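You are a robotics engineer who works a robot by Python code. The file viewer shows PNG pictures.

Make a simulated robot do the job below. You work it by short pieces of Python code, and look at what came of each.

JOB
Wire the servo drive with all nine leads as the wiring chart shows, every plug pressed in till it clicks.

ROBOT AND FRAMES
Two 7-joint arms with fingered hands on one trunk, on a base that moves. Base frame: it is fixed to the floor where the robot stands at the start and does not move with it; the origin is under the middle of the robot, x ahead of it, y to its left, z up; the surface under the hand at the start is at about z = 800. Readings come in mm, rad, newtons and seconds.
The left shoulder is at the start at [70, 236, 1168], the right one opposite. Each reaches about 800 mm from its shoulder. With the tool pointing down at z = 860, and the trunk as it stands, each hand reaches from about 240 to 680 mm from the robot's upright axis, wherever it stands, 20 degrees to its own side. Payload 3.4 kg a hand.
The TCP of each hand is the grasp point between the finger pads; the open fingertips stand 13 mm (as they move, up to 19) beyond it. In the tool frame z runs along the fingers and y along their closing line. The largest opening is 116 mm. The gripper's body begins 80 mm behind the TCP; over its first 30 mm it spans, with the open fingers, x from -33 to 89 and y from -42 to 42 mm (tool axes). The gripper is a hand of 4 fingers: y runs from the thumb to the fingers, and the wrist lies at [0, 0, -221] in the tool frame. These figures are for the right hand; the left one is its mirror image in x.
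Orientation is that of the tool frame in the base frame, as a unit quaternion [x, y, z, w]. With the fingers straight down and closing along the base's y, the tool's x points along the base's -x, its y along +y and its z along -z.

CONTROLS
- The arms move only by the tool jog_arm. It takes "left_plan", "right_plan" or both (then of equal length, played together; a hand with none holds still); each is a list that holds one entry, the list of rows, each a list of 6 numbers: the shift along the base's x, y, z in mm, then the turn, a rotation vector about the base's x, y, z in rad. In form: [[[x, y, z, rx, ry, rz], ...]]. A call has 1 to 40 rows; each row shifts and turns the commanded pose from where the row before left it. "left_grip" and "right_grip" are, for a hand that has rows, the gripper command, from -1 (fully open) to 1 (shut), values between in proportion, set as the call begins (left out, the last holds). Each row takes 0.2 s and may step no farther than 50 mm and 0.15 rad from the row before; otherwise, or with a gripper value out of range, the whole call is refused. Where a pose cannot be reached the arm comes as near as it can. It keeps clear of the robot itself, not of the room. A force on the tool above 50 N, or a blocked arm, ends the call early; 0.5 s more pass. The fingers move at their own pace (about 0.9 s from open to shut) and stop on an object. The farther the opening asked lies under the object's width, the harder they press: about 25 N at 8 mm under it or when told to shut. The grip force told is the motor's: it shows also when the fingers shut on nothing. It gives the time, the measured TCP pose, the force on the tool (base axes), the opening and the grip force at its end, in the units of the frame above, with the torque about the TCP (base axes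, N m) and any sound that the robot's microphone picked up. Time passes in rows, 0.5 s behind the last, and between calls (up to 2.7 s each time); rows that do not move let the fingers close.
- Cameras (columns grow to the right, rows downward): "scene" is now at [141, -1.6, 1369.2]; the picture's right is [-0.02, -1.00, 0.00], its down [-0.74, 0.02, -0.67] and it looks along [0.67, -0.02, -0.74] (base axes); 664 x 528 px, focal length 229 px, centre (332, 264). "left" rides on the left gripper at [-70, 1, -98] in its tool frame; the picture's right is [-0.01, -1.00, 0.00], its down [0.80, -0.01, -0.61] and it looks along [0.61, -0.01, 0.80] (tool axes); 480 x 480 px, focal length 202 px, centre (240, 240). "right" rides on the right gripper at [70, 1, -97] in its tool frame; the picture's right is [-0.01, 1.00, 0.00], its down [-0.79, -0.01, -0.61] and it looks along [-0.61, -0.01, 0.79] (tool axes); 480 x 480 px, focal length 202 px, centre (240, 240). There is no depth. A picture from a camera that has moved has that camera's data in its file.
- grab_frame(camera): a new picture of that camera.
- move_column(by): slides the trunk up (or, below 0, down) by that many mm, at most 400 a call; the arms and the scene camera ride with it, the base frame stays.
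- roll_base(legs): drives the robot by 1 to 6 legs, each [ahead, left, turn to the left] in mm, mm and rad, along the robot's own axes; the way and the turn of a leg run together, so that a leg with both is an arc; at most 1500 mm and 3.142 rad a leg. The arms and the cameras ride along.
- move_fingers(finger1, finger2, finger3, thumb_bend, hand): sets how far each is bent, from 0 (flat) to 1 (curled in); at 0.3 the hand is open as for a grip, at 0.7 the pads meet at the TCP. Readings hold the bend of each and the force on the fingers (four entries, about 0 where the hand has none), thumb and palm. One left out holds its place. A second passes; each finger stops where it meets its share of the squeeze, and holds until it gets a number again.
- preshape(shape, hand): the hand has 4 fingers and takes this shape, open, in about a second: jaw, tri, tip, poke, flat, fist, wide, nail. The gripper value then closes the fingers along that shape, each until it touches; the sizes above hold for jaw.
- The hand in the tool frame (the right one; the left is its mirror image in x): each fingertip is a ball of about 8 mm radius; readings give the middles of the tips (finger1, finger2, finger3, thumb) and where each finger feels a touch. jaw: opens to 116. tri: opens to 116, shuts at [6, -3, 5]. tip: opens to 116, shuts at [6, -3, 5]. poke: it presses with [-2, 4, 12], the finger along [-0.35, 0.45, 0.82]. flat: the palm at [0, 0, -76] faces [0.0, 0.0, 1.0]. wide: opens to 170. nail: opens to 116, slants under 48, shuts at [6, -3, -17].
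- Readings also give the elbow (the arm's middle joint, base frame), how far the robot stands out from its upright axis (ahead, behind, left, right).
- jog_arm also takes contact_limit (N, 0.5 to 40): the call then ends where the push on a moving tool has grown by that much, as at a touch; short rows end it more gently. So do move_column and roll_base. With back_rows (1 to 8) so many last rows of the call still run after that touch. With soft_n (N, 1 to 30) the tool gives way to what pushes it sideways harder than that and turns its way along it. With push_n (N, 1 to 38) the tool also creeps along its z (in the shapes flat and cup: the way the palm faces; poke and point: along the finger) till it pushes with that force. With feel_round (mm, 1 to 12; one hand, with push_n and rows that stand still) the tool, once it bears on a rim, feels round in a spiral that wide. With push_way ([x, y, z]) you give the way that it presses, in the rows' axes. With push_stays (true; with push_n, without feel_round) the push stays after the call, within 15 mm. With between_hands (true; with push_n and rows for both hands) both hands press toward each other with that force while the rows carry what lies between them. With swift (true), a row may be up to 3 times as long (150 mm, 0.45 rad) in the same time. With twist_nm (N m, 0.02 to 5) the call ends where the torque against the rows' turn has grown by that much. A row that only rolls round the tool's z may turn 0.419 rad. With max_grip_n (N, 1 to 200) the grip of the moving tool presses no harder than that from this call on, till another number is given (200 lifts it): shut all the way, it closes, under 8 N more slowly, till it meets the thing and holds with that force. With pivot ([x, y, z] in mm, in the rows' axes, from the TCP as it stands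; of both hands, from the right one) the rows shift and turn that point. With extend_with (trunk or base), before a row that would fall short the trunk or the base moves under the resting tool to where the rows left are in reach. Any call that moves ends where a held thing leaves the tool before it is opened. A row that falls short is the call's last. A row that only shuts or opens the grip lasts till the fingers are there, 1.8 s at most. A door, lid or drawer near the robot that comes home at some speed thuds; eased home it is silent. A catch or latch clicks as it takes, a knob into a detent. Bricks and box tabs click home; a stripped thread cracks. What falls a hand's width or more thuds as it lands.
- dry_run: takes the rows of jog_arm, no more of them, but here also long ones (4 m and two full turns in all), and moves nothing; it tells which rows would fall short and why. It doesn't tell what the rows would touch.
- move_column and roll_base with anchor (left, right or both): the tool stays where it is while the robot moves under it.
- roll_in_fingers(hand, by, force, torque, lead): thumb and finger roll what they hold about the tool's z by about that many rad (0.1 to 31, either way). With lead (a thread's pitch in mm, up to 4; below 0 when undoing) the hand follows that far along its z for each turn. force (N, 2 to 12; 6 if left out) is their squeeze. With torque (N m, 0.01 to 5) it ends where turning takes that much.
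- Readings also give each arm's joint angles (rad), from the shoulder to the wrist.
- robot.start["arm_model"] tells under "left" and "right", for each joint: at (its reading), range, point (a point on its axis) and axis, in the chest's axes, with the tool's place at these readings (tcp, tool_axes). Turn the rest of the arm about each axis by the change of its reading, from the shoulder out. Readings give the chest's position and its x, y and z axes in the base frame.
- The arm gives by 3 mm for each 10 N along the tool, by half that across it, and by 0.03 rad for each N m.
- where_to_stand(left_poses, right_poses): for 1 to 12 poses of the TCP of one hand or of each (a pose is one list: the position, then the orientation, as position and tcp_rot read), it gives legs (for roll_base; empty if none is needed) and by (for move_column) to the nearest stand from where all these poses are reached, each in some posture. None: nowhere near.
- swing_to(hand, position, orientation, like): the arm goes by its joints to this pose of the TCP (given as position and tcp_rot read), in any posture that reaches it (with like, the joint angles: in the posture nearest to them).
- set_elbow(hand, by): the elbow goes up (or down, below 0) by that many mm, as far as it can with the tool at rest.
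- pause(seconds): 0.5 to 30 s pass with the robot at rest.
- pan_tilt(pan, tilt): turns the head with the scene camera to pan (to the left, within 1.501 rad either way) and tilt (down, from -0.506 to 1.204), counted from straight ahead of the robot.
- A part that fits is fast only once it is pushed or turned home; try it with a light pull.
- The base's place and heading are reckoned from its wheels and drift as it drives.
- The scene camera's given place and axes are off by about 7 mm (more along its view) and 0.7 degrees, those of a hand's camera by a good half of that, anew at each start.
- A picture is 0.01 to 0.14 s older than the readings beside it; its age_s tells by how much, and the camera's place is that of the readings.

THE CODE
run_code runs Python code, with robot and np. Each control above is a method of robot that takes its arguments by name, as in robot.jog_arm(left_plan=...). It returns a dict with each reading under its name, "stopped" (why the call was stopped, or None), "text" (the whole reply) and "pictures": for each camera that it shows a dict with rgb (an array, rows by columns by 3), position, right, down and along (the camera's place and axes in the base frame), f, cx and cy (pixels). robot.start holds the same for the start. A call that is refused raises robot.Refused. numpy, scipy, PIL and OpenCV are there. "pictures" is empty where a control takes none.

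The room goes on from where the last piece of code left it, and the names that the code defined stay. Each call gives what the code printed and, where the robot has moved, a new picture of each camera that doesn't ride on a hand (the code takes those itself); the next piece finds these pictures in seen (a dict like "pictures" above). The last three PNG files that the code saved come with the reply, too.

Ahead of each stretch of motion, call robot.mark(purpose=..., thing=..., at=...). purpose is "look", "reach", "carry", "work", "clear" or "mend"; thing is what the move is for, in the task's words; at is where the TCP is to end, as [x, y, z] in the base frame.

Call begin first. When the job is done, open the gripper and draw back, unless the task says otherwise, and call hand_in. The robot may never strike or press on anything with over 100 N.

Request:
begin()

```text
The code runs in /workdir/runs/start0.
time: 0.0
left_position: [452.8, 300.8, 1163.5]
left_tcp_rot: [-0.001, 1.0, 0.0, -0.001]
left_wrist_force: [-0.6, -0.6, -0.1]
left_moment: [-0.01, -0.02, 0.0]
left_opening: 116.1
left_grip_force: 0.0
left_shape: jaw
left_bend: [0.3, 0.3, 0.3, 0.3]
left_finger forces: [0.0, 0.0, 0.0, 0.0, 0.0, 0.0]
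left_fingertips: [[-18.8, 65.8, 4.3], [19.2, 66.2, 4.6], [19.8, -66.3, 5.0], [-19.9, -65.9, 5.0]]
left_joint angles: [-0.335, 2.419, 0.536, 1.607, -0.782, 1.58, -1.152]
left_elbow: [162.9, 405.8, 1361.8]
right_position: [430.1, -157.4, 1059.3]
right_tcp_rot: [0.001, 1.0, 0.0, -0.001]
right_wrist_force: [0.5, 0.2, 0.0]
right_moment: [0.02, -0.01, -0.01]
right_opening: 115.8
right_grip_force: 0.1
right_shape: jaw
right_bend: [0.3, 0.3, 0.3, 0.3]
right_finger forces: [0.0, 0.0, 0.0, 0.1, 0.1, 0.0]
right_fingertips: [[18.9, 66.0, 5.0], [-18.6, 66.2, 5.1], [-19.4, -65.9, 5.0], [19.4, -65.8, 4.9]]
right_joint angles: [1.429, 0.721, -1.047, 1.899, -1.536, 2.011, 2.728]
right_elbow: [291.0, -398.8, 1154.9]
trunk travel left (down, up): [-675.0, 265.0]
robot x, y, heading: [0.1, -0.7, -0.002]
stands out: [548.0, 263.0, 483.0, 471.0]
chest position: [2.4, 1.3, 1168.2]
chest axes: [[1.0, 0.0, -0.0026], [0.0, 1.0, -0.0003], [0.0026, 0.0003, 1.0]]
head pan, tilt: [-0.023, 0.834]
at 0 s; pictures: scene
```

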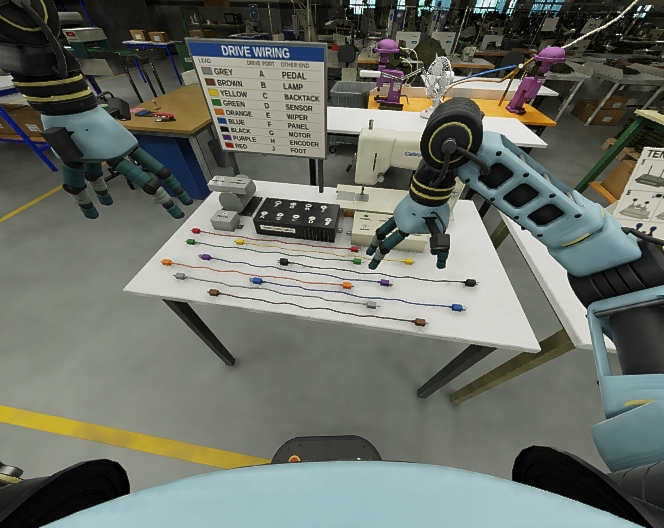

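```python
from PIL import Image
import json
print(robot.start.keys())
print(robot.start.get('arm_model'))
def save(p,name,box=None,s=1):
    im=Image.fromarray(p['rgb'])
    if box: im=im.crop(box)
    if s!=1: im=im.resize((int(im.width*s),int(im.height*s)),Image.LANCZOS)
    im.save(name)
def grab(c):
    r=robot.grab_frame(camera=c)
    return r['pictures'][c]
S0=grab('scene');L0=grab('left');R0=grab('right')
for p in (S0,L0,R0): print({k:v for k,v in p.items() if k!='rgb'})
save(S0,'a.png',(140,20,500,340),3)
save(L0,'b.png',None,2);save(R0,'c.png',None,2)
```

```text
dict_keys(['stopped', 'text', 'time', 'left_position', 'left_tcp_rot', 'left_wrist_force', 'left_moment', 'left_opening', 'left_grip_force', 'left_shape', 'left_bend', 'left_finger forces', 'left_fingertips', 'left_joint angles', 'left_elbow', 'right_position', 'right_tcp_rot', 'right_wrist_force', 'right_moment', 'right_opening', 'right_grip_force', 'right_shape', 'right_bend', 'right_finger forces', 'right_fingertips', 'right_joint angles', 'right_elbow', 'trunk travel left (down, up)', 'robot x, y, heading', 'stands out', 'chest position', 'chest axes', 'head pan, tilt', 'pictures', 'arm_model'])
{'left': {'at': [-0.33441, 2.41885, 0.53529, 1.6078, -0.78261, 1.57935, -1.15174], 'range': [[-1.15192, 2.96706], [-0.40143, 2.56563], [-2.56563, 2.56563], [0.03491, 2.51327], [-2.86234, 2.86234], [-2.00713, 2.00713], [-3.00197, 3.00197]], 'point': [[67.0, 168.8, 0.3], [67.0, 235.7, 0.3], [87.0, 290.0, 58.5], [160.3, 405.6, 195.4], [256.9, 384.6, 217.0], [445.5, 300.7, 219.6], [445.7, 300.7, 164.6]], 'axis': [[0.0, -1.0, -0.0003], [0.9454, 0.0001, -0.3258], [-0.2443, -0.6612, -0.7093], [0.2969, 0.6453, -0.7039], [-0.9135, 0.4067, -0.0124], [0.4067, 0.9135, 0.0017], [-0.0042, 0.0, 1.0]], 'slides': [False, False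, False, False, False, False, False], 'tcp': [446.4, 300.7, -1.9], 'tool_axes': [[-1.0, -0.0002, -0.0042], [-0.0002, 1.0, 0.0], [0.0042, 0.0, -1.0]]}, 'right': {'at': [1.42873, 0.72082, -1.04685, 1.89857, -1.53641, 2.01062, 2.72778], 'range': [[-1.15192, 2.96706], [-0.40143, 2.56563], [-2.56563, 2.56563], [0.03491, 2.51327], [-2.86234, 2.86234], [-2.00713, 2.00713], [-3.00197, 3.00197]], 'point': [[67.0, -169.6, 0.2], [67.0, -236.5, 0.2], [128.0, -290.6, -8.4], [288.7, -398.3, -16.5], [349.9, -329.8, 26.0], [424.6, -158.9, 114.3], [424.8, -158.8, 59.3]], 'axis': [[0.0, -1.0, -0.0003], [-0.139, 0.0003, -0.9903], [0.744, -0.66, -0.1046], [-0.2066, -0.3761, 0.9032], [0.3621, 0.8282, 0.4277], [-0.9155, 0.4022, -0.0038], [0.0043, 0.0003, -1.0]], 'slides': [False, False, False, False, False, False, False], 'tcp': [425.6, -158.8, -107.1], 'tool_axes': [[-1.0, 0.0001, -0.0043], [0.0001, 1.0, 0.0003], [0.0043, 0.0003, -1.0]]}}
{'position': array([ 141. ,   -1.6, 1369.2]), 'right': array([-2.300e-02, -9.997e-01,  4.000e-04]), 'down': array([-0.7423,  0.0168, -0.6699]), 'along': array([ 0.6697, -0.0157, -0.7424]), 'f': 228.6, 'cx': 332.0, 'cy': 264.0, 'age_s': 0.037}
{'position': array([ 521.2,  301.3, 1262.9]), 'right': array([ 0.0103, -1.    ,  0.0015]), 'down': array([-0.7934, -0.0073,  0.6086]), 'along': array([-0.6086, -0.0074, -0.7934]), 'f': 202.1, 'cx': 240.0, 'cy': 240.0, 'age_s': 0.034}
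{'position': array([ 360.2, -157.6, 1157.2]), 'right': array([ 8.3e-03,  1.0e+00, -5.0e-04]), 'down': array([ 0.7947, -0.0063,  0.607 ]), 'along': array([ 0.6069, -0.0055, -0.7947]), 'f': 202.1, 'cx': 240.0, 'cy': 240.0, 'age_s': 0.046}
at 0 s; pictures: a.png, b.png, c.png
```

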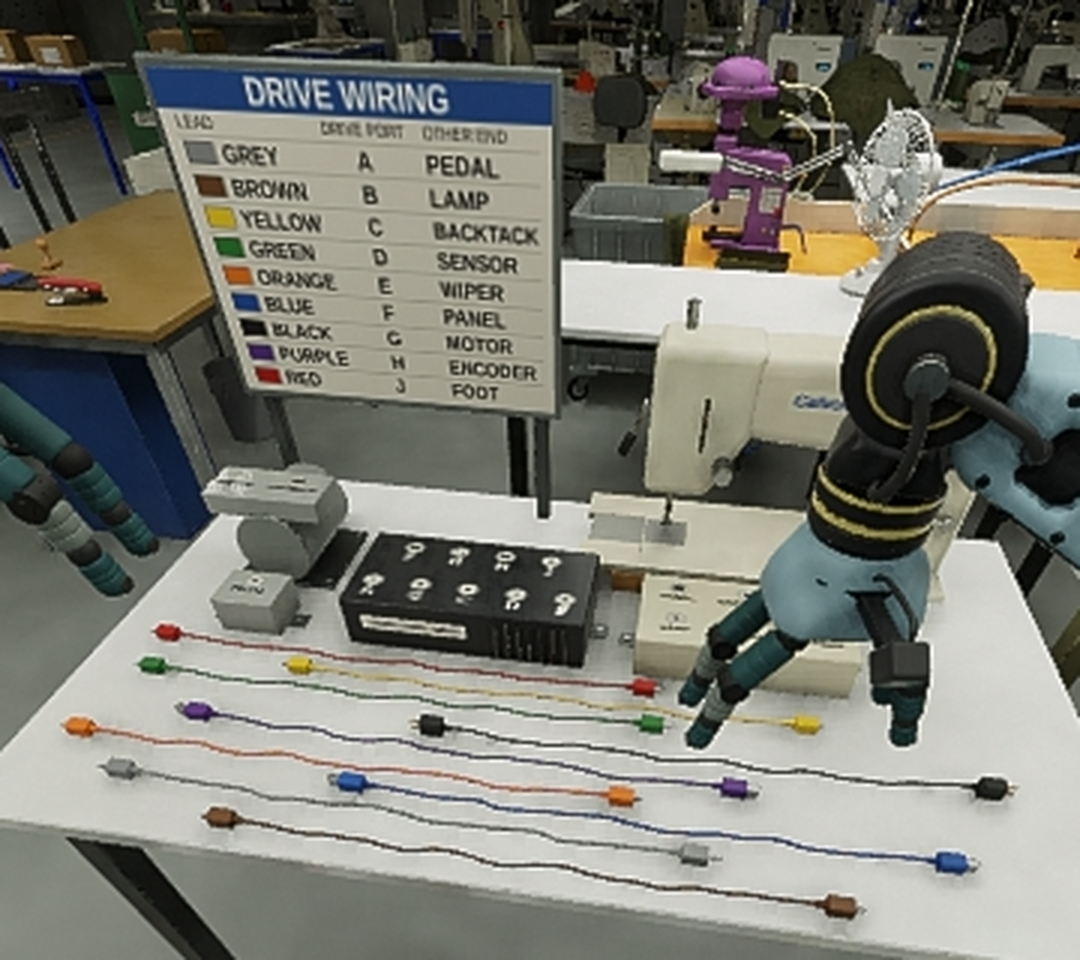

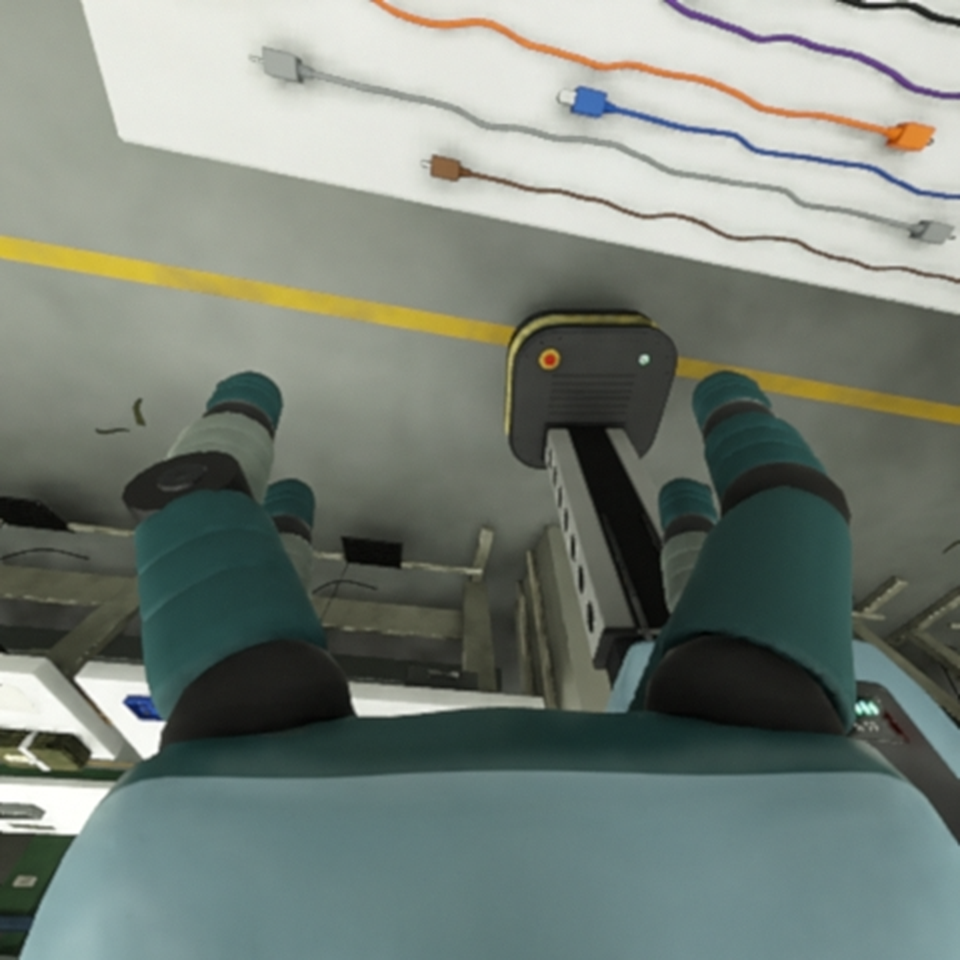

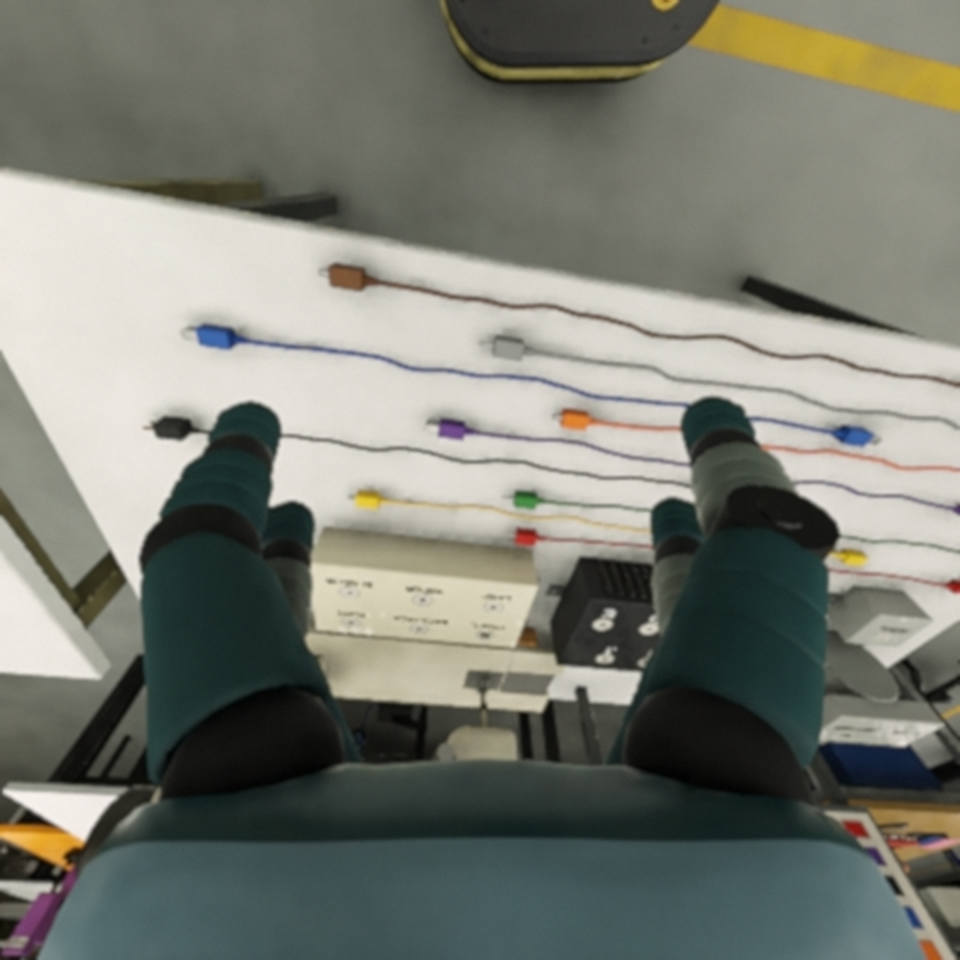

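```python
save(S0,'a.png',(200,165,360,255),7)
save(L0,'b.png',(110,0,480,150),4);save(R0,'c.png',(60,120,340,340),4)
print(robot.start['text'] if len(robot.start['text'])<100 else '')
```

```text
at 0 s; pictures: a.png, b.png, c.png
```

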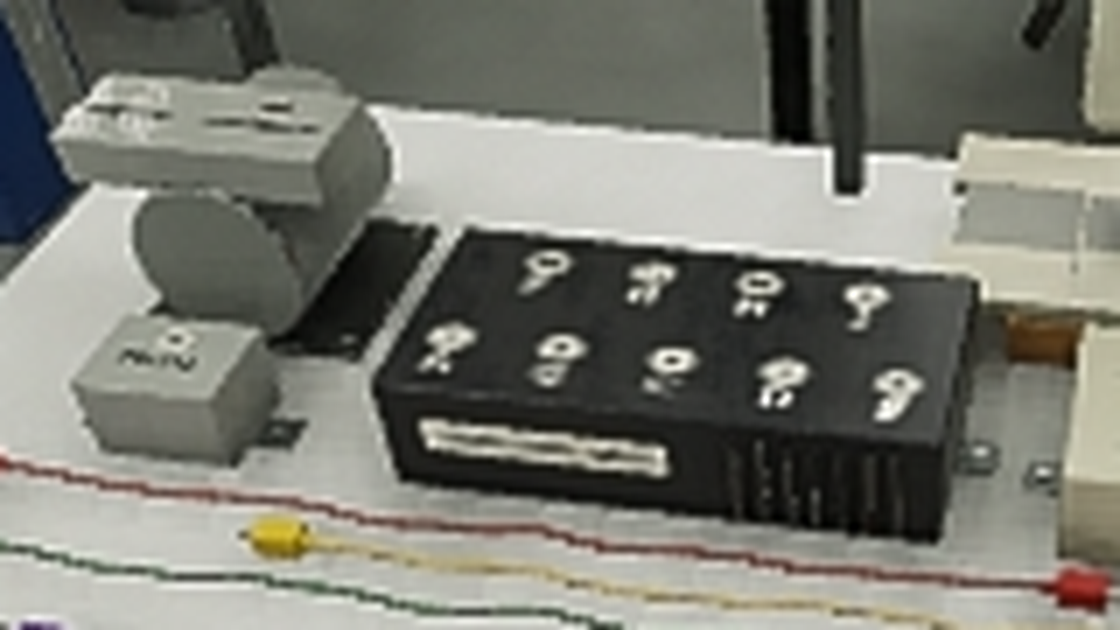

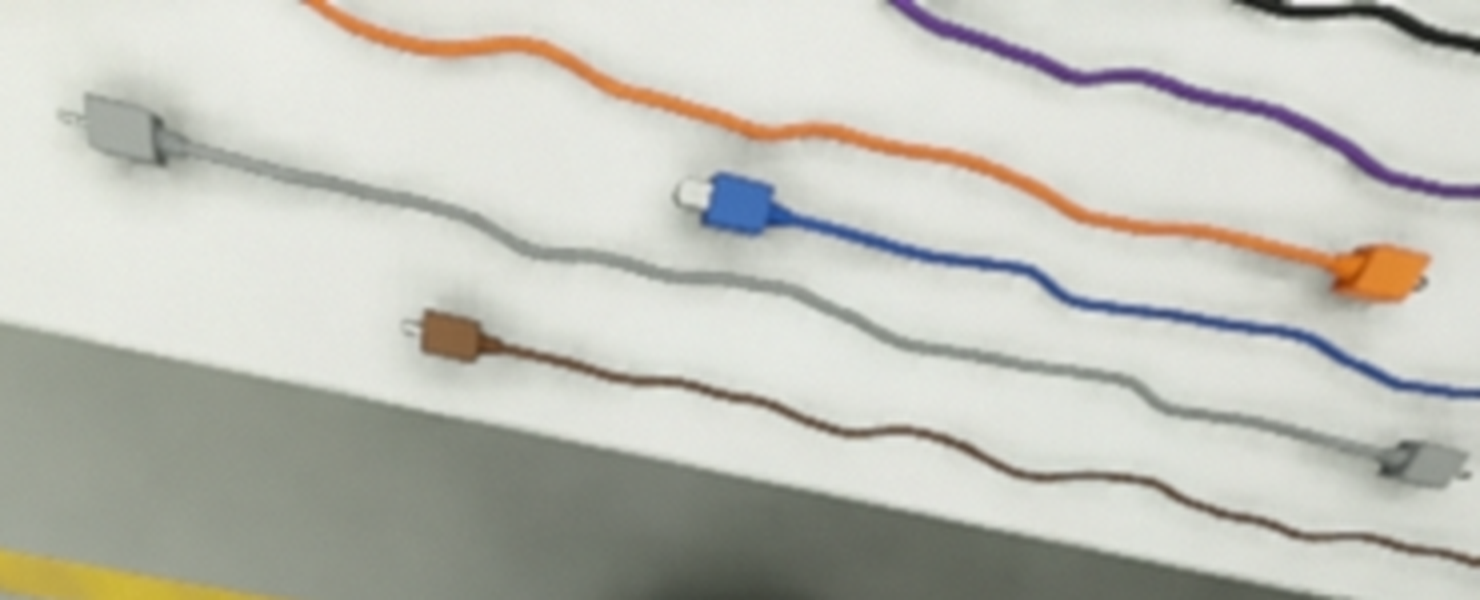

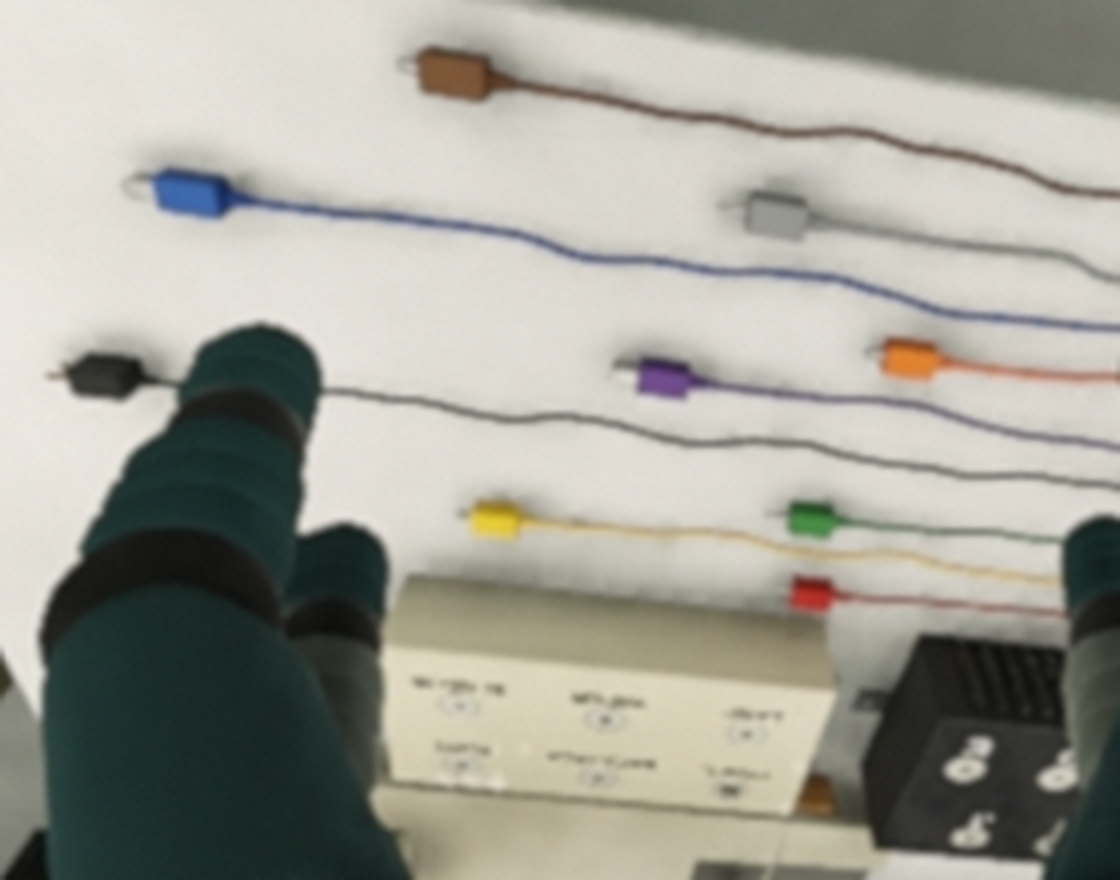

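```python
from scipy.spatial.transform import Rotation as Rot
np.set_printoptions(precision=1,suppress=True,linewidth=150)
def ray(p,u,v):
    d=p['along']+p['right']*(u-p['cx'])/p['f']+p['down']*(v-p['cy'])/p['f']
    return np.array(p['position'],float),d/np.linalg.norm(d)
def onz(p,u,v,z):
    o,d=ray(p,u,v); return o+d*(z-o[2])/d[2]
def proj(p,X):
    X=np.asarray(X,float)-p['position']
    z=X@p['along']
    return np.stack([p['cx']+p['f']*(X@p['right'])/z,p['cy']+p['f']*(X@p['down'])/z],-1)
def tri(obs):
    A=np.zeros((3,3));b=np.zeros(3)
    for p,u,v in obs:
        o,d=ray(p,u,v);M=np.eye(3)-np.outer(d,d);A+=M;b+=M@o
    X=np.linalg.solve(A,b)
    return X,[ (proj(p,X)-[u,v]).round(1).tolist() for p,u,v in obs]
def sc(x,y): return (S0,140+x/3,20+y/3)
def l2(x,y): return (L0,x/2,y/2)
def r2(x,y): return (R0,x/2,y/2)
print('brownR',tri([sc(841,906),r2(347,277)]))
print('brownL',tri([sc(221,817),l2(445,168)]))
print('greyL',tri([sc(121,768),l2(282,65)]))
print('greyR',tri([sc(694,854),l2(933,232),r2(507,347)]))
print('blueL',tri([sc(351,782),l2(589,101),r2(852,435)]))
print('blueR',tri([sc(952,863),r2(215,335)]))
print('orangeR',tri([sc(621,796),l2(911,136),r2(574,419)]))
print('redR',tri([sc(644,687),r2(526,537)]))
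print('blackR',tri([sc(991,789),r2(171,427)]))
print('E',tri([(S0,200+898/7,165+382/7),(R0,60+964/4,120+770/4)]))
print('J',tri([(S0,200+867/7,165+296/7),(R0,60+970/4,120+837/4)]))
print('table corners',onz(S0,124,292,800),onz(S0,541,351,800),onz(S0,473,200,800),onz(S0,222,175,800))
import cv2
def ortho(p,z,x0,x1,y0,y1,s=1.0):
    xs=np.arange(x1,x0,-1/s);ys=np.arange(y1,y0,-1/s)
    Y,X=np.meshgrid(ys,xs)
    P=np.stack([X,Y,np.full_like(X,z)],-1)
    uv=proj(p,P).astype(np.float32)
    return cv2.remap(p['rgb'],uv[...,0]-.5,uv[...,1]-.5,cv2.INTER_CUBIC)
Image.fromarray(ortho(S0,805,350,1150,-650,650,1)).save('a.png')
```

```text
brownR (array([ 427.5, -253.4,  811.6]), [[3.5, 0.7], [5.7, 1.9]])
brownL (array([523.6, 328.4, 831.6]), [[-0.8, 0.4], [1.0, -1.0]])
greyL (array([583.4, 446.5, 835.1]), [[-1.1, 0.3], [1.4, -1.5]])
greyR (array([ 480.6, -128.3,  815.9]), [[3.0, 0.9], [-0.1, -1.1], [4.4, 0.9]])
blueL (array([570.3, 212.5, 815.6]), [[1.3, 1.7], [0.5, -3.2], [3.4, 0.8]])
blueR (array([ 457.7, -353.5,  839.7]), [[3.5, -1.1], [6.5, -1.2]])
orangeR (array([550.2, -63.1, 814.7]), [[2.2, 0.9], [0.4, -1.9], [3.3, 0.4]])
redR (array([747.5, -99.9, 776.7]), [[0.0, 0.2], [0.0, 0.3]])
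blackR (array([ 507.7, -385.7,  886.6]), [[2.4, -2.3], [4.7, -3.7]])
E (array([825.6,  -4.1, 855.8]), [[0.1, -0.3], [0.1, -0.4]])
J (array([898.4,  11.8, 860.4]), [[0.1, -0.4], [0.1, -0.6]])
table corners [554.9 616.7 800. ] [ 350.1 -528.7  800. ] [1027.1 -655.4  800. ] [1286.7  540.5  800. ]
at 0 s; pictures: a.png
```

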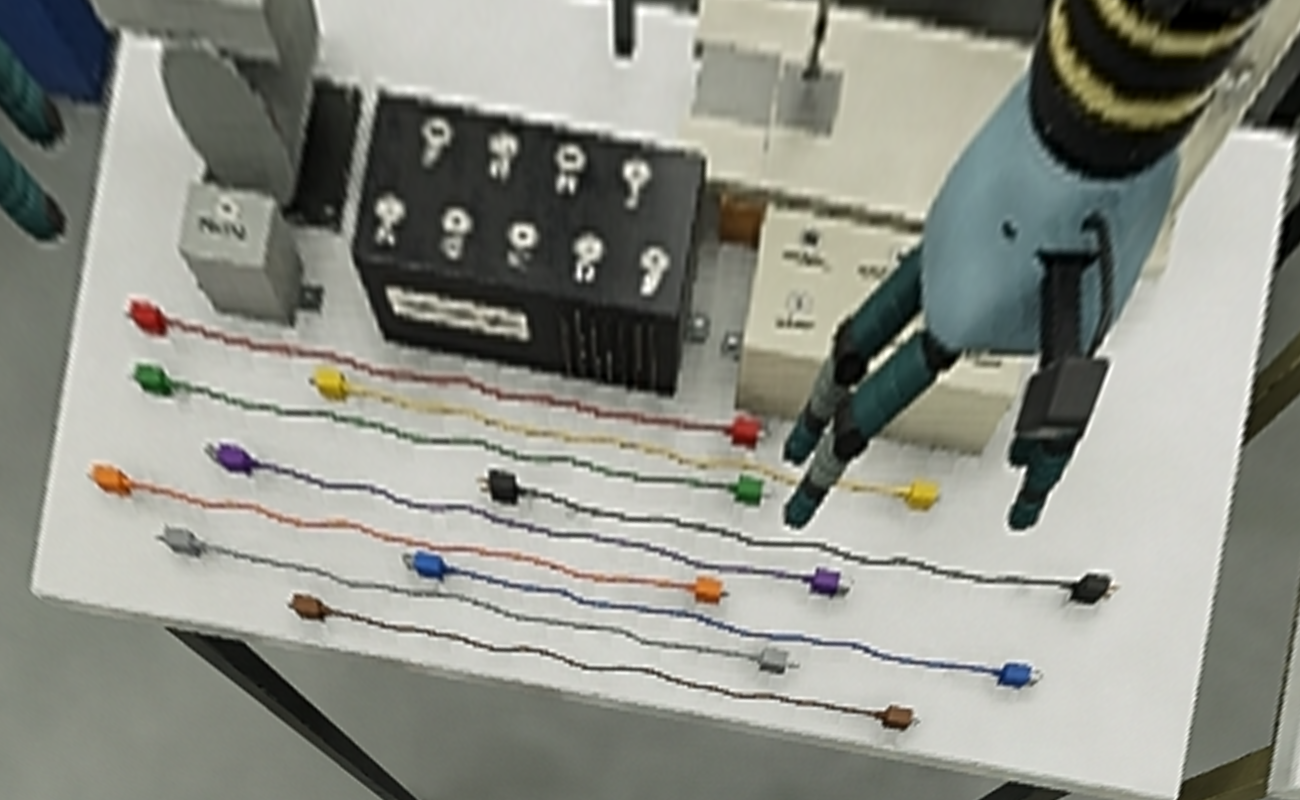

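```python
th=np.radians(-10.1)
X=np.array([252,143.])
c,s=np.cos(-th/2),np.sin(-th/2)
leg=np.array([[c,-s],[s,c]])@X
print(leg)
robot.mark(purpose='reach',thing='the leads and the servo drive on the table',at=[648,-87,1059])
r=robot.roll_base(legs=[[float(leg[0]),float(leg[1]),float(th)]])
print(r['text'])
S1=grab('scene');L1=grab('left');R1=grab('right')
save(S1,'a.png',(100,100,580,420),2.5)
save(L1,'b.png',None,2);save(R1,'c.png',None,2)
```

```text
[238.4 164.6]
time: 2.5
left_position: [753.4, 362.4, 1163.6]
left_tcp_rot: [0.087, 0.996, -0.001, -0.002]
left_wrist_force: [-0.2, -0.6, -0.2]
left_moment: [0.0, 0.03, 0.01]
left_opening: 116.1
left_grip_force: 0.1
left_shape: jaw
left_bend: [0.3, 0.3, 0.3, 0.3]
left_finger forces: [0.1, 0.1, 0.0, 0.0, 0.0, 0.1]
left_fingertips: [[-18.8, 65.8, 4.3], [19.2, 66.2, 4.6], [19.8, -66.3, 5.0], [-19.9, -65.9, 5.0]]
left_joint angles: [-0.335, 2.419, 0.536, 1.606, -0.782, 1.581, -1.152]
left_elbow: [487.3, 512.2, 1362.3]
right_position: [653.2, -86.3, 1058.5]
right_tcp_rot: [0.087, 0.996, -0.001, -0.002]
right_wrist_force: [0.3, 0.2, 0.3]
right_moment: [-0.01, 0.0, 0.0]
right_opening: 115.8
right_grip_force: 0.1
right_shape: jaw
right_bend: [0.3, 0.3, 0.3, 0.3]
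right_finger forces: [0.1, 0.1, 0.0, 0.1, 0.0, 0.1]
right_fingertips: [[18.9, 66.0, 5.0], [-18.6, 66.2, 5.1], [-19.4, -65.9, 5.0], [19.4, -65.8, 4.9]]
right_joint angles: [1.429, 0.719, -1.047, 1.895, -1.536, 2.012, 2.728]
right_elbow: [473.4, -297.4, 1151.9]
trunk travel left (down, up): [-675.0, 265.0]
robot x, y, heading: [253.8, 140.2, -0.173]
stands out: [549.0, 263.0, 483.0, 470.0]
chest position: [259.2, 144.9, 1168.4]
chest axes: [[0.9846, -0.1745, -0.0036], [0.1745, 0.9847, -0.0008], [0.0037, 0.0002, 1.0]]
head pan, tilt: [-0.023, 0.834]
at 2 s; pictures: scene, a.png, b.png, c.png
```

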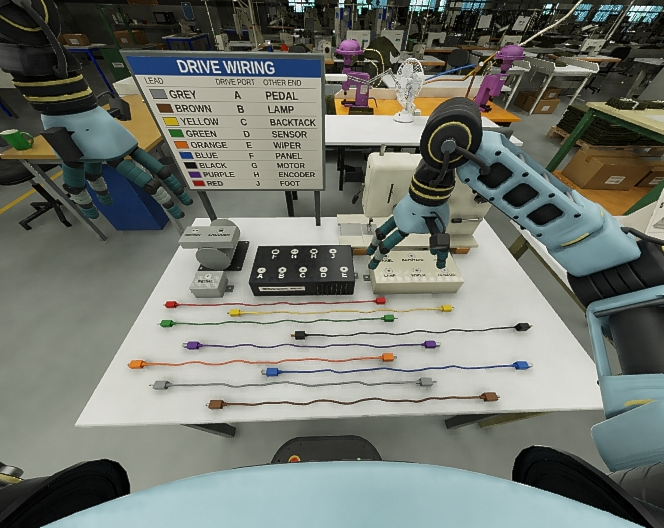

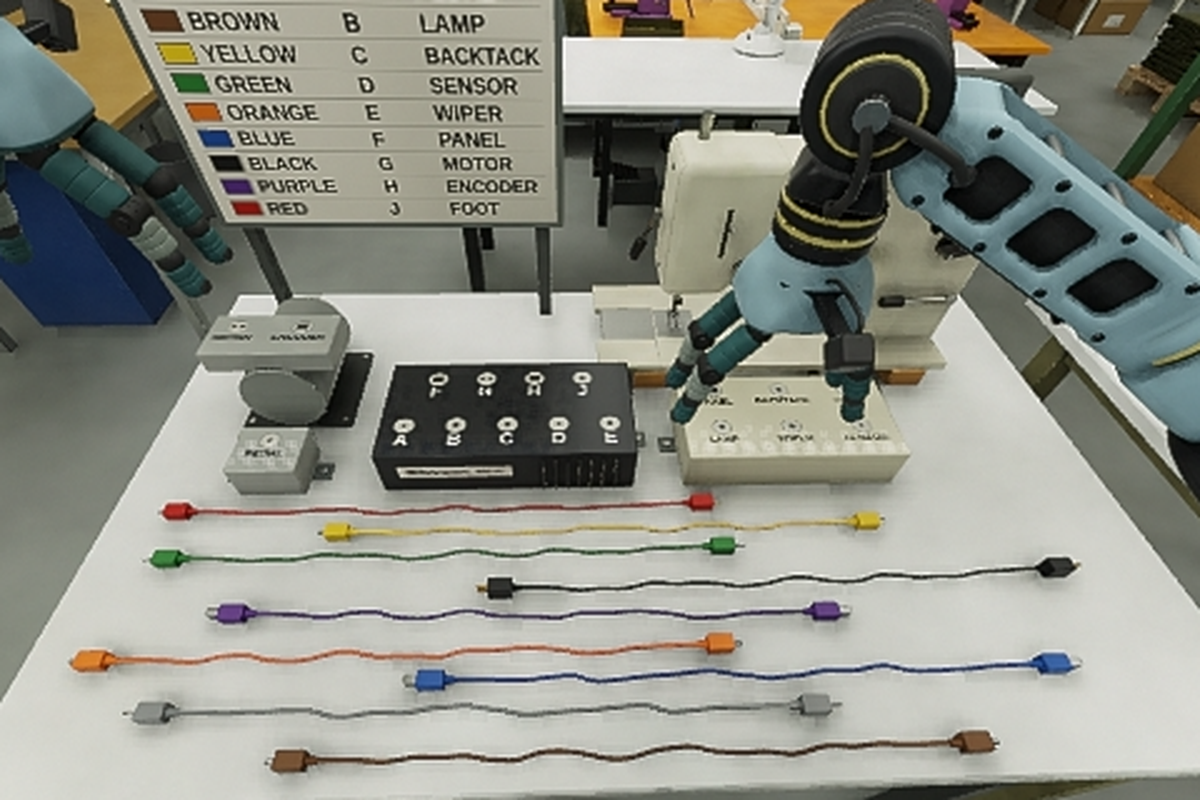

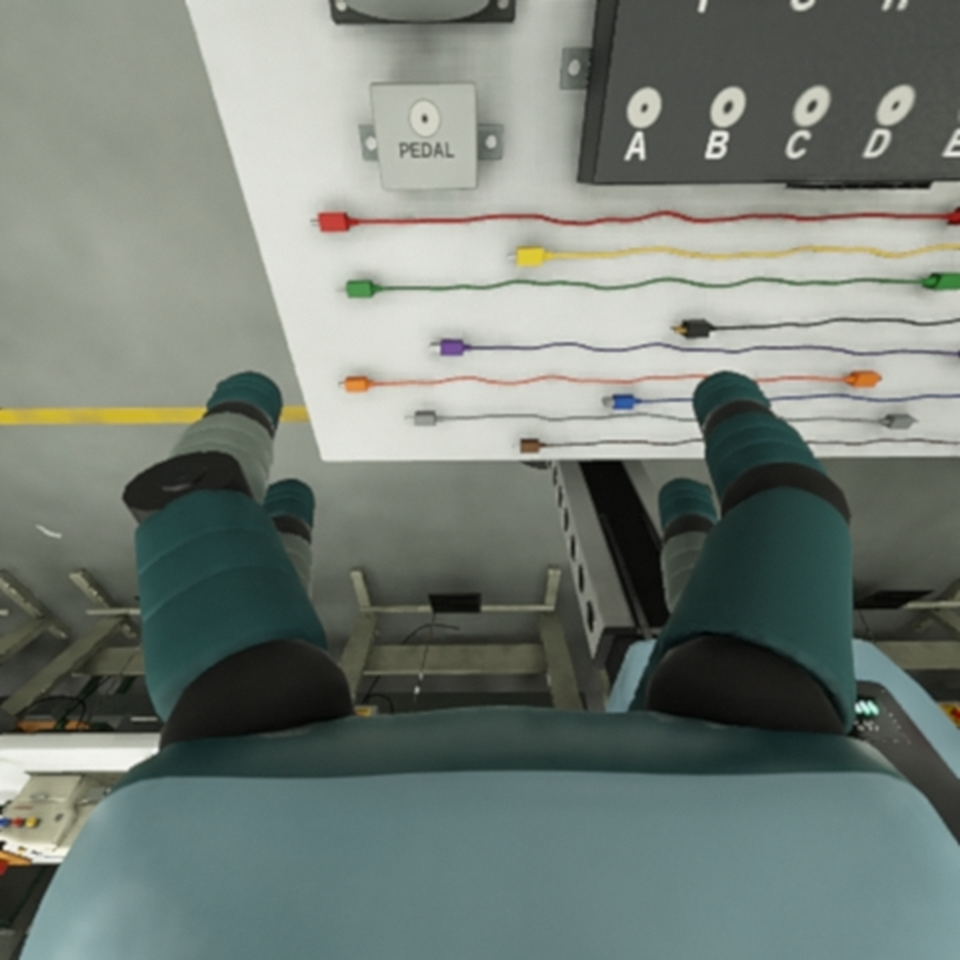

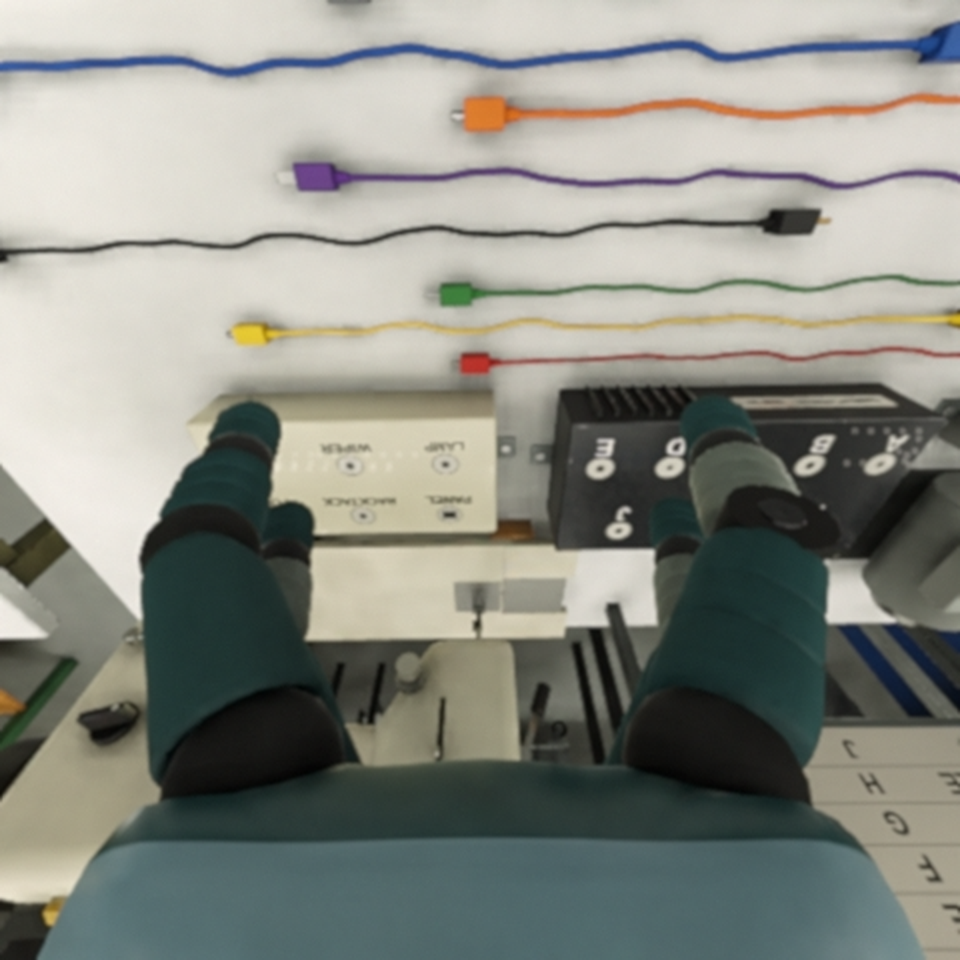

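```python
def grabn(c,n=6):
    ps=[grab(c) for i in range(n)]
    p=dict(ps[-1]); p['rgb']=np.clip(np.mean([q['rgb'].astype(float) for q in ps],0)+.5,0,255).astype(np.uint8)
    return p
import time
t=time.time()
S1=grabn('scene');L1=grabn('left');R1=grabn('right')
print(time.time()-t)
def tiles(items,name,s=8,cols=4,w=50,h=36):
    rows=(len(items)+cols-1)//cols
    im=Image.new('RGB',(cols*w*s,rows*h*s))
    for i,(p,u,v) in enumerate(items):
        u=int(round(u));v=int(round(v))
        t=Image.fromarray(p['rgb']).crop((u-w//2,v-h//2,u+w//2,v+h//2)).resize((w*s,h*s),Image.BICUBIC)
        im.paste(t,((i%cols)*w*s,(i//cols)*h*s))
    im.save(name)
tiles([(R1,242,57),(R1,156,88),(R1,398,110),(R1,226,147),(L1,346,164),(L1,225,174),(L1,311,200),(L1,165,111),(S1,522,327),(S1,298,335),(S1,520,365),(S1,271,372)],'a.png',7)
save(S1,'b.png',(170,215,370,305),7)
save(R1,'c.png',(120,190,480,290),4)
```

```text
9.300114393234253
at 2 s; pictures: a.png, b.png, c.png
```

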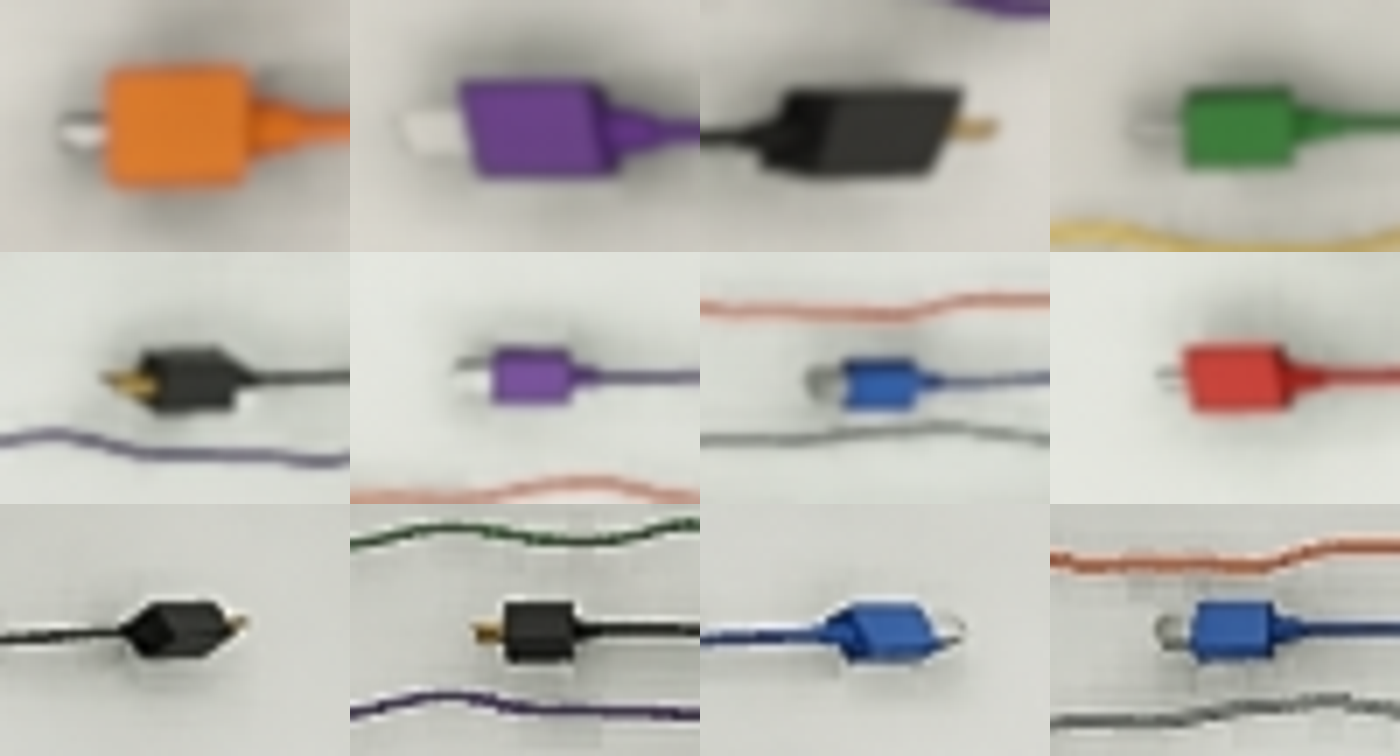

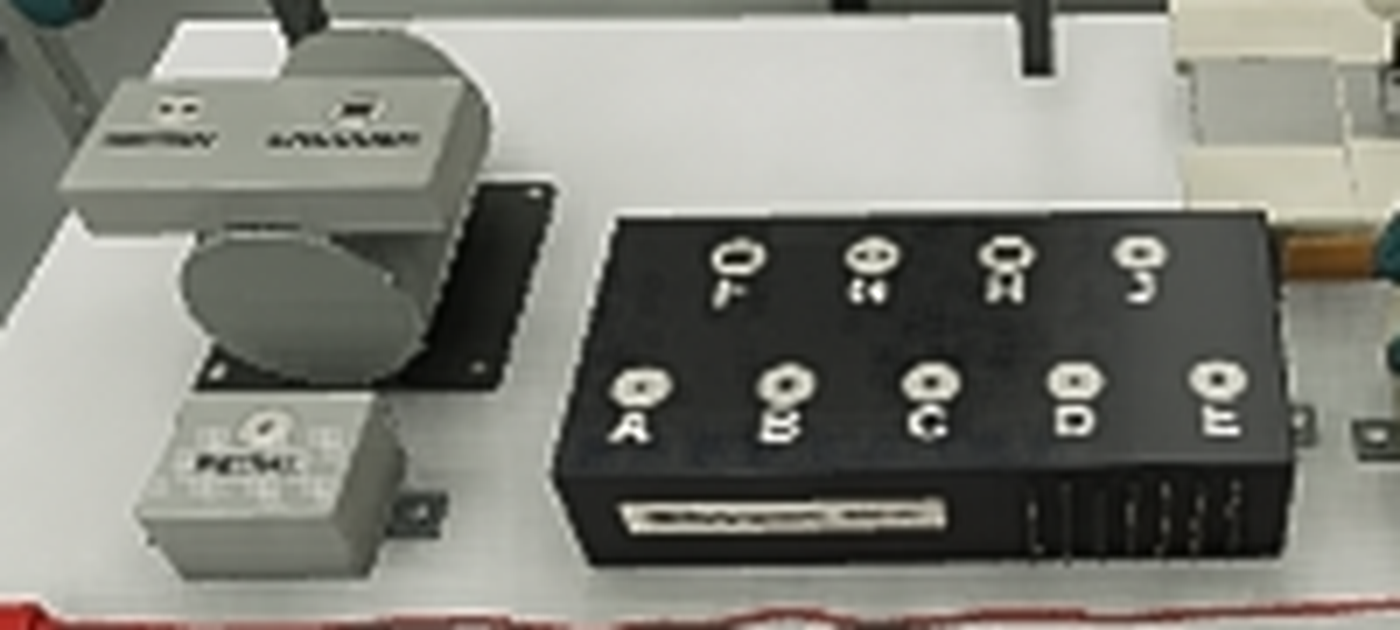

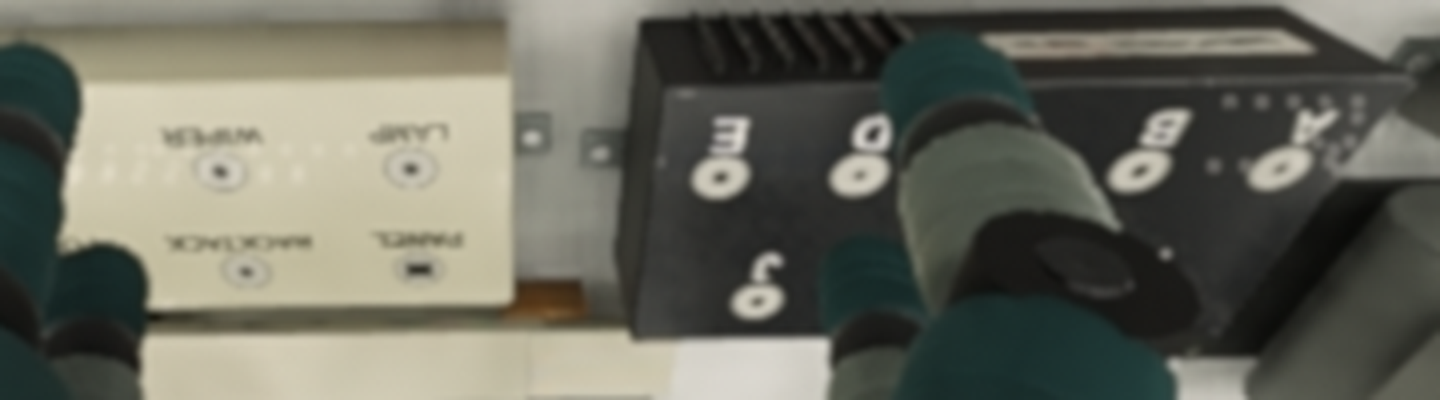

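```python
def gridview(p,box,s,name,step=10):
    from PIL import ImageDraw
    im=Image.fromarray(p['rgb']).crop(box).resize((int((box[2]-box[0])*s),int((box[3]-box[1])*s)),Image.BICUBIC)
    im.save(name)
# colour blob centroids of plug bodies
def blob(p,u,v,r=14,thr=40,open_k=5):
    im=p['rgb'].astype(float)
    u0=int(round(u));v0=int(round(v))
    x0=max(0,u0-r);y0=max(0,v0-r)
    sub=im[y0:v0+r+1,x0:u0+r+1]
    S=4
    sub=cv2.resize(sub,None,fx=S,fy=S,interpolation=cv2.INTER_CUBIC)
    return sub
def ringc(p,u,v,r=5,dark=False):
    # centroid of bright disc (hole filled)
    im=p['rgb'].astype(np.float32).mean(2)
    S=8;R=r+3
    u0=int(u);v0=int(v)
    sub=cv2.resize(im[v0-R:v0+R+1,u0-R:u0+R+1],None,fx=S,fy=S,interpolation=cv2.INTER_CUBIC)
    yy,xx=np.mgrid[:sub.shape[0],:sub.shape[1]]
    xx=(xx+.5)/S+u0-R;yy=(yy+.5)/S+v0-R
    for it in range(4):
        m=np.hypot(xx-u,yy-v)<r
        w=np.clip((np.percentile(sub[m],75)-sub),0,None)*m
        w=w**2
        u=(w*xx).sum()/w.sum();v=(w*yy).sum()/w.sum()
    return u,v
save(S1,'a.png',(360,240,480,305),10)
save(L1,'b.png',(150,0,480,130),4)
save(S0,'c.png',(340,195,460,260),10)
```

```text
at 2 s; pictures: a.png, b.png, c.png
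```

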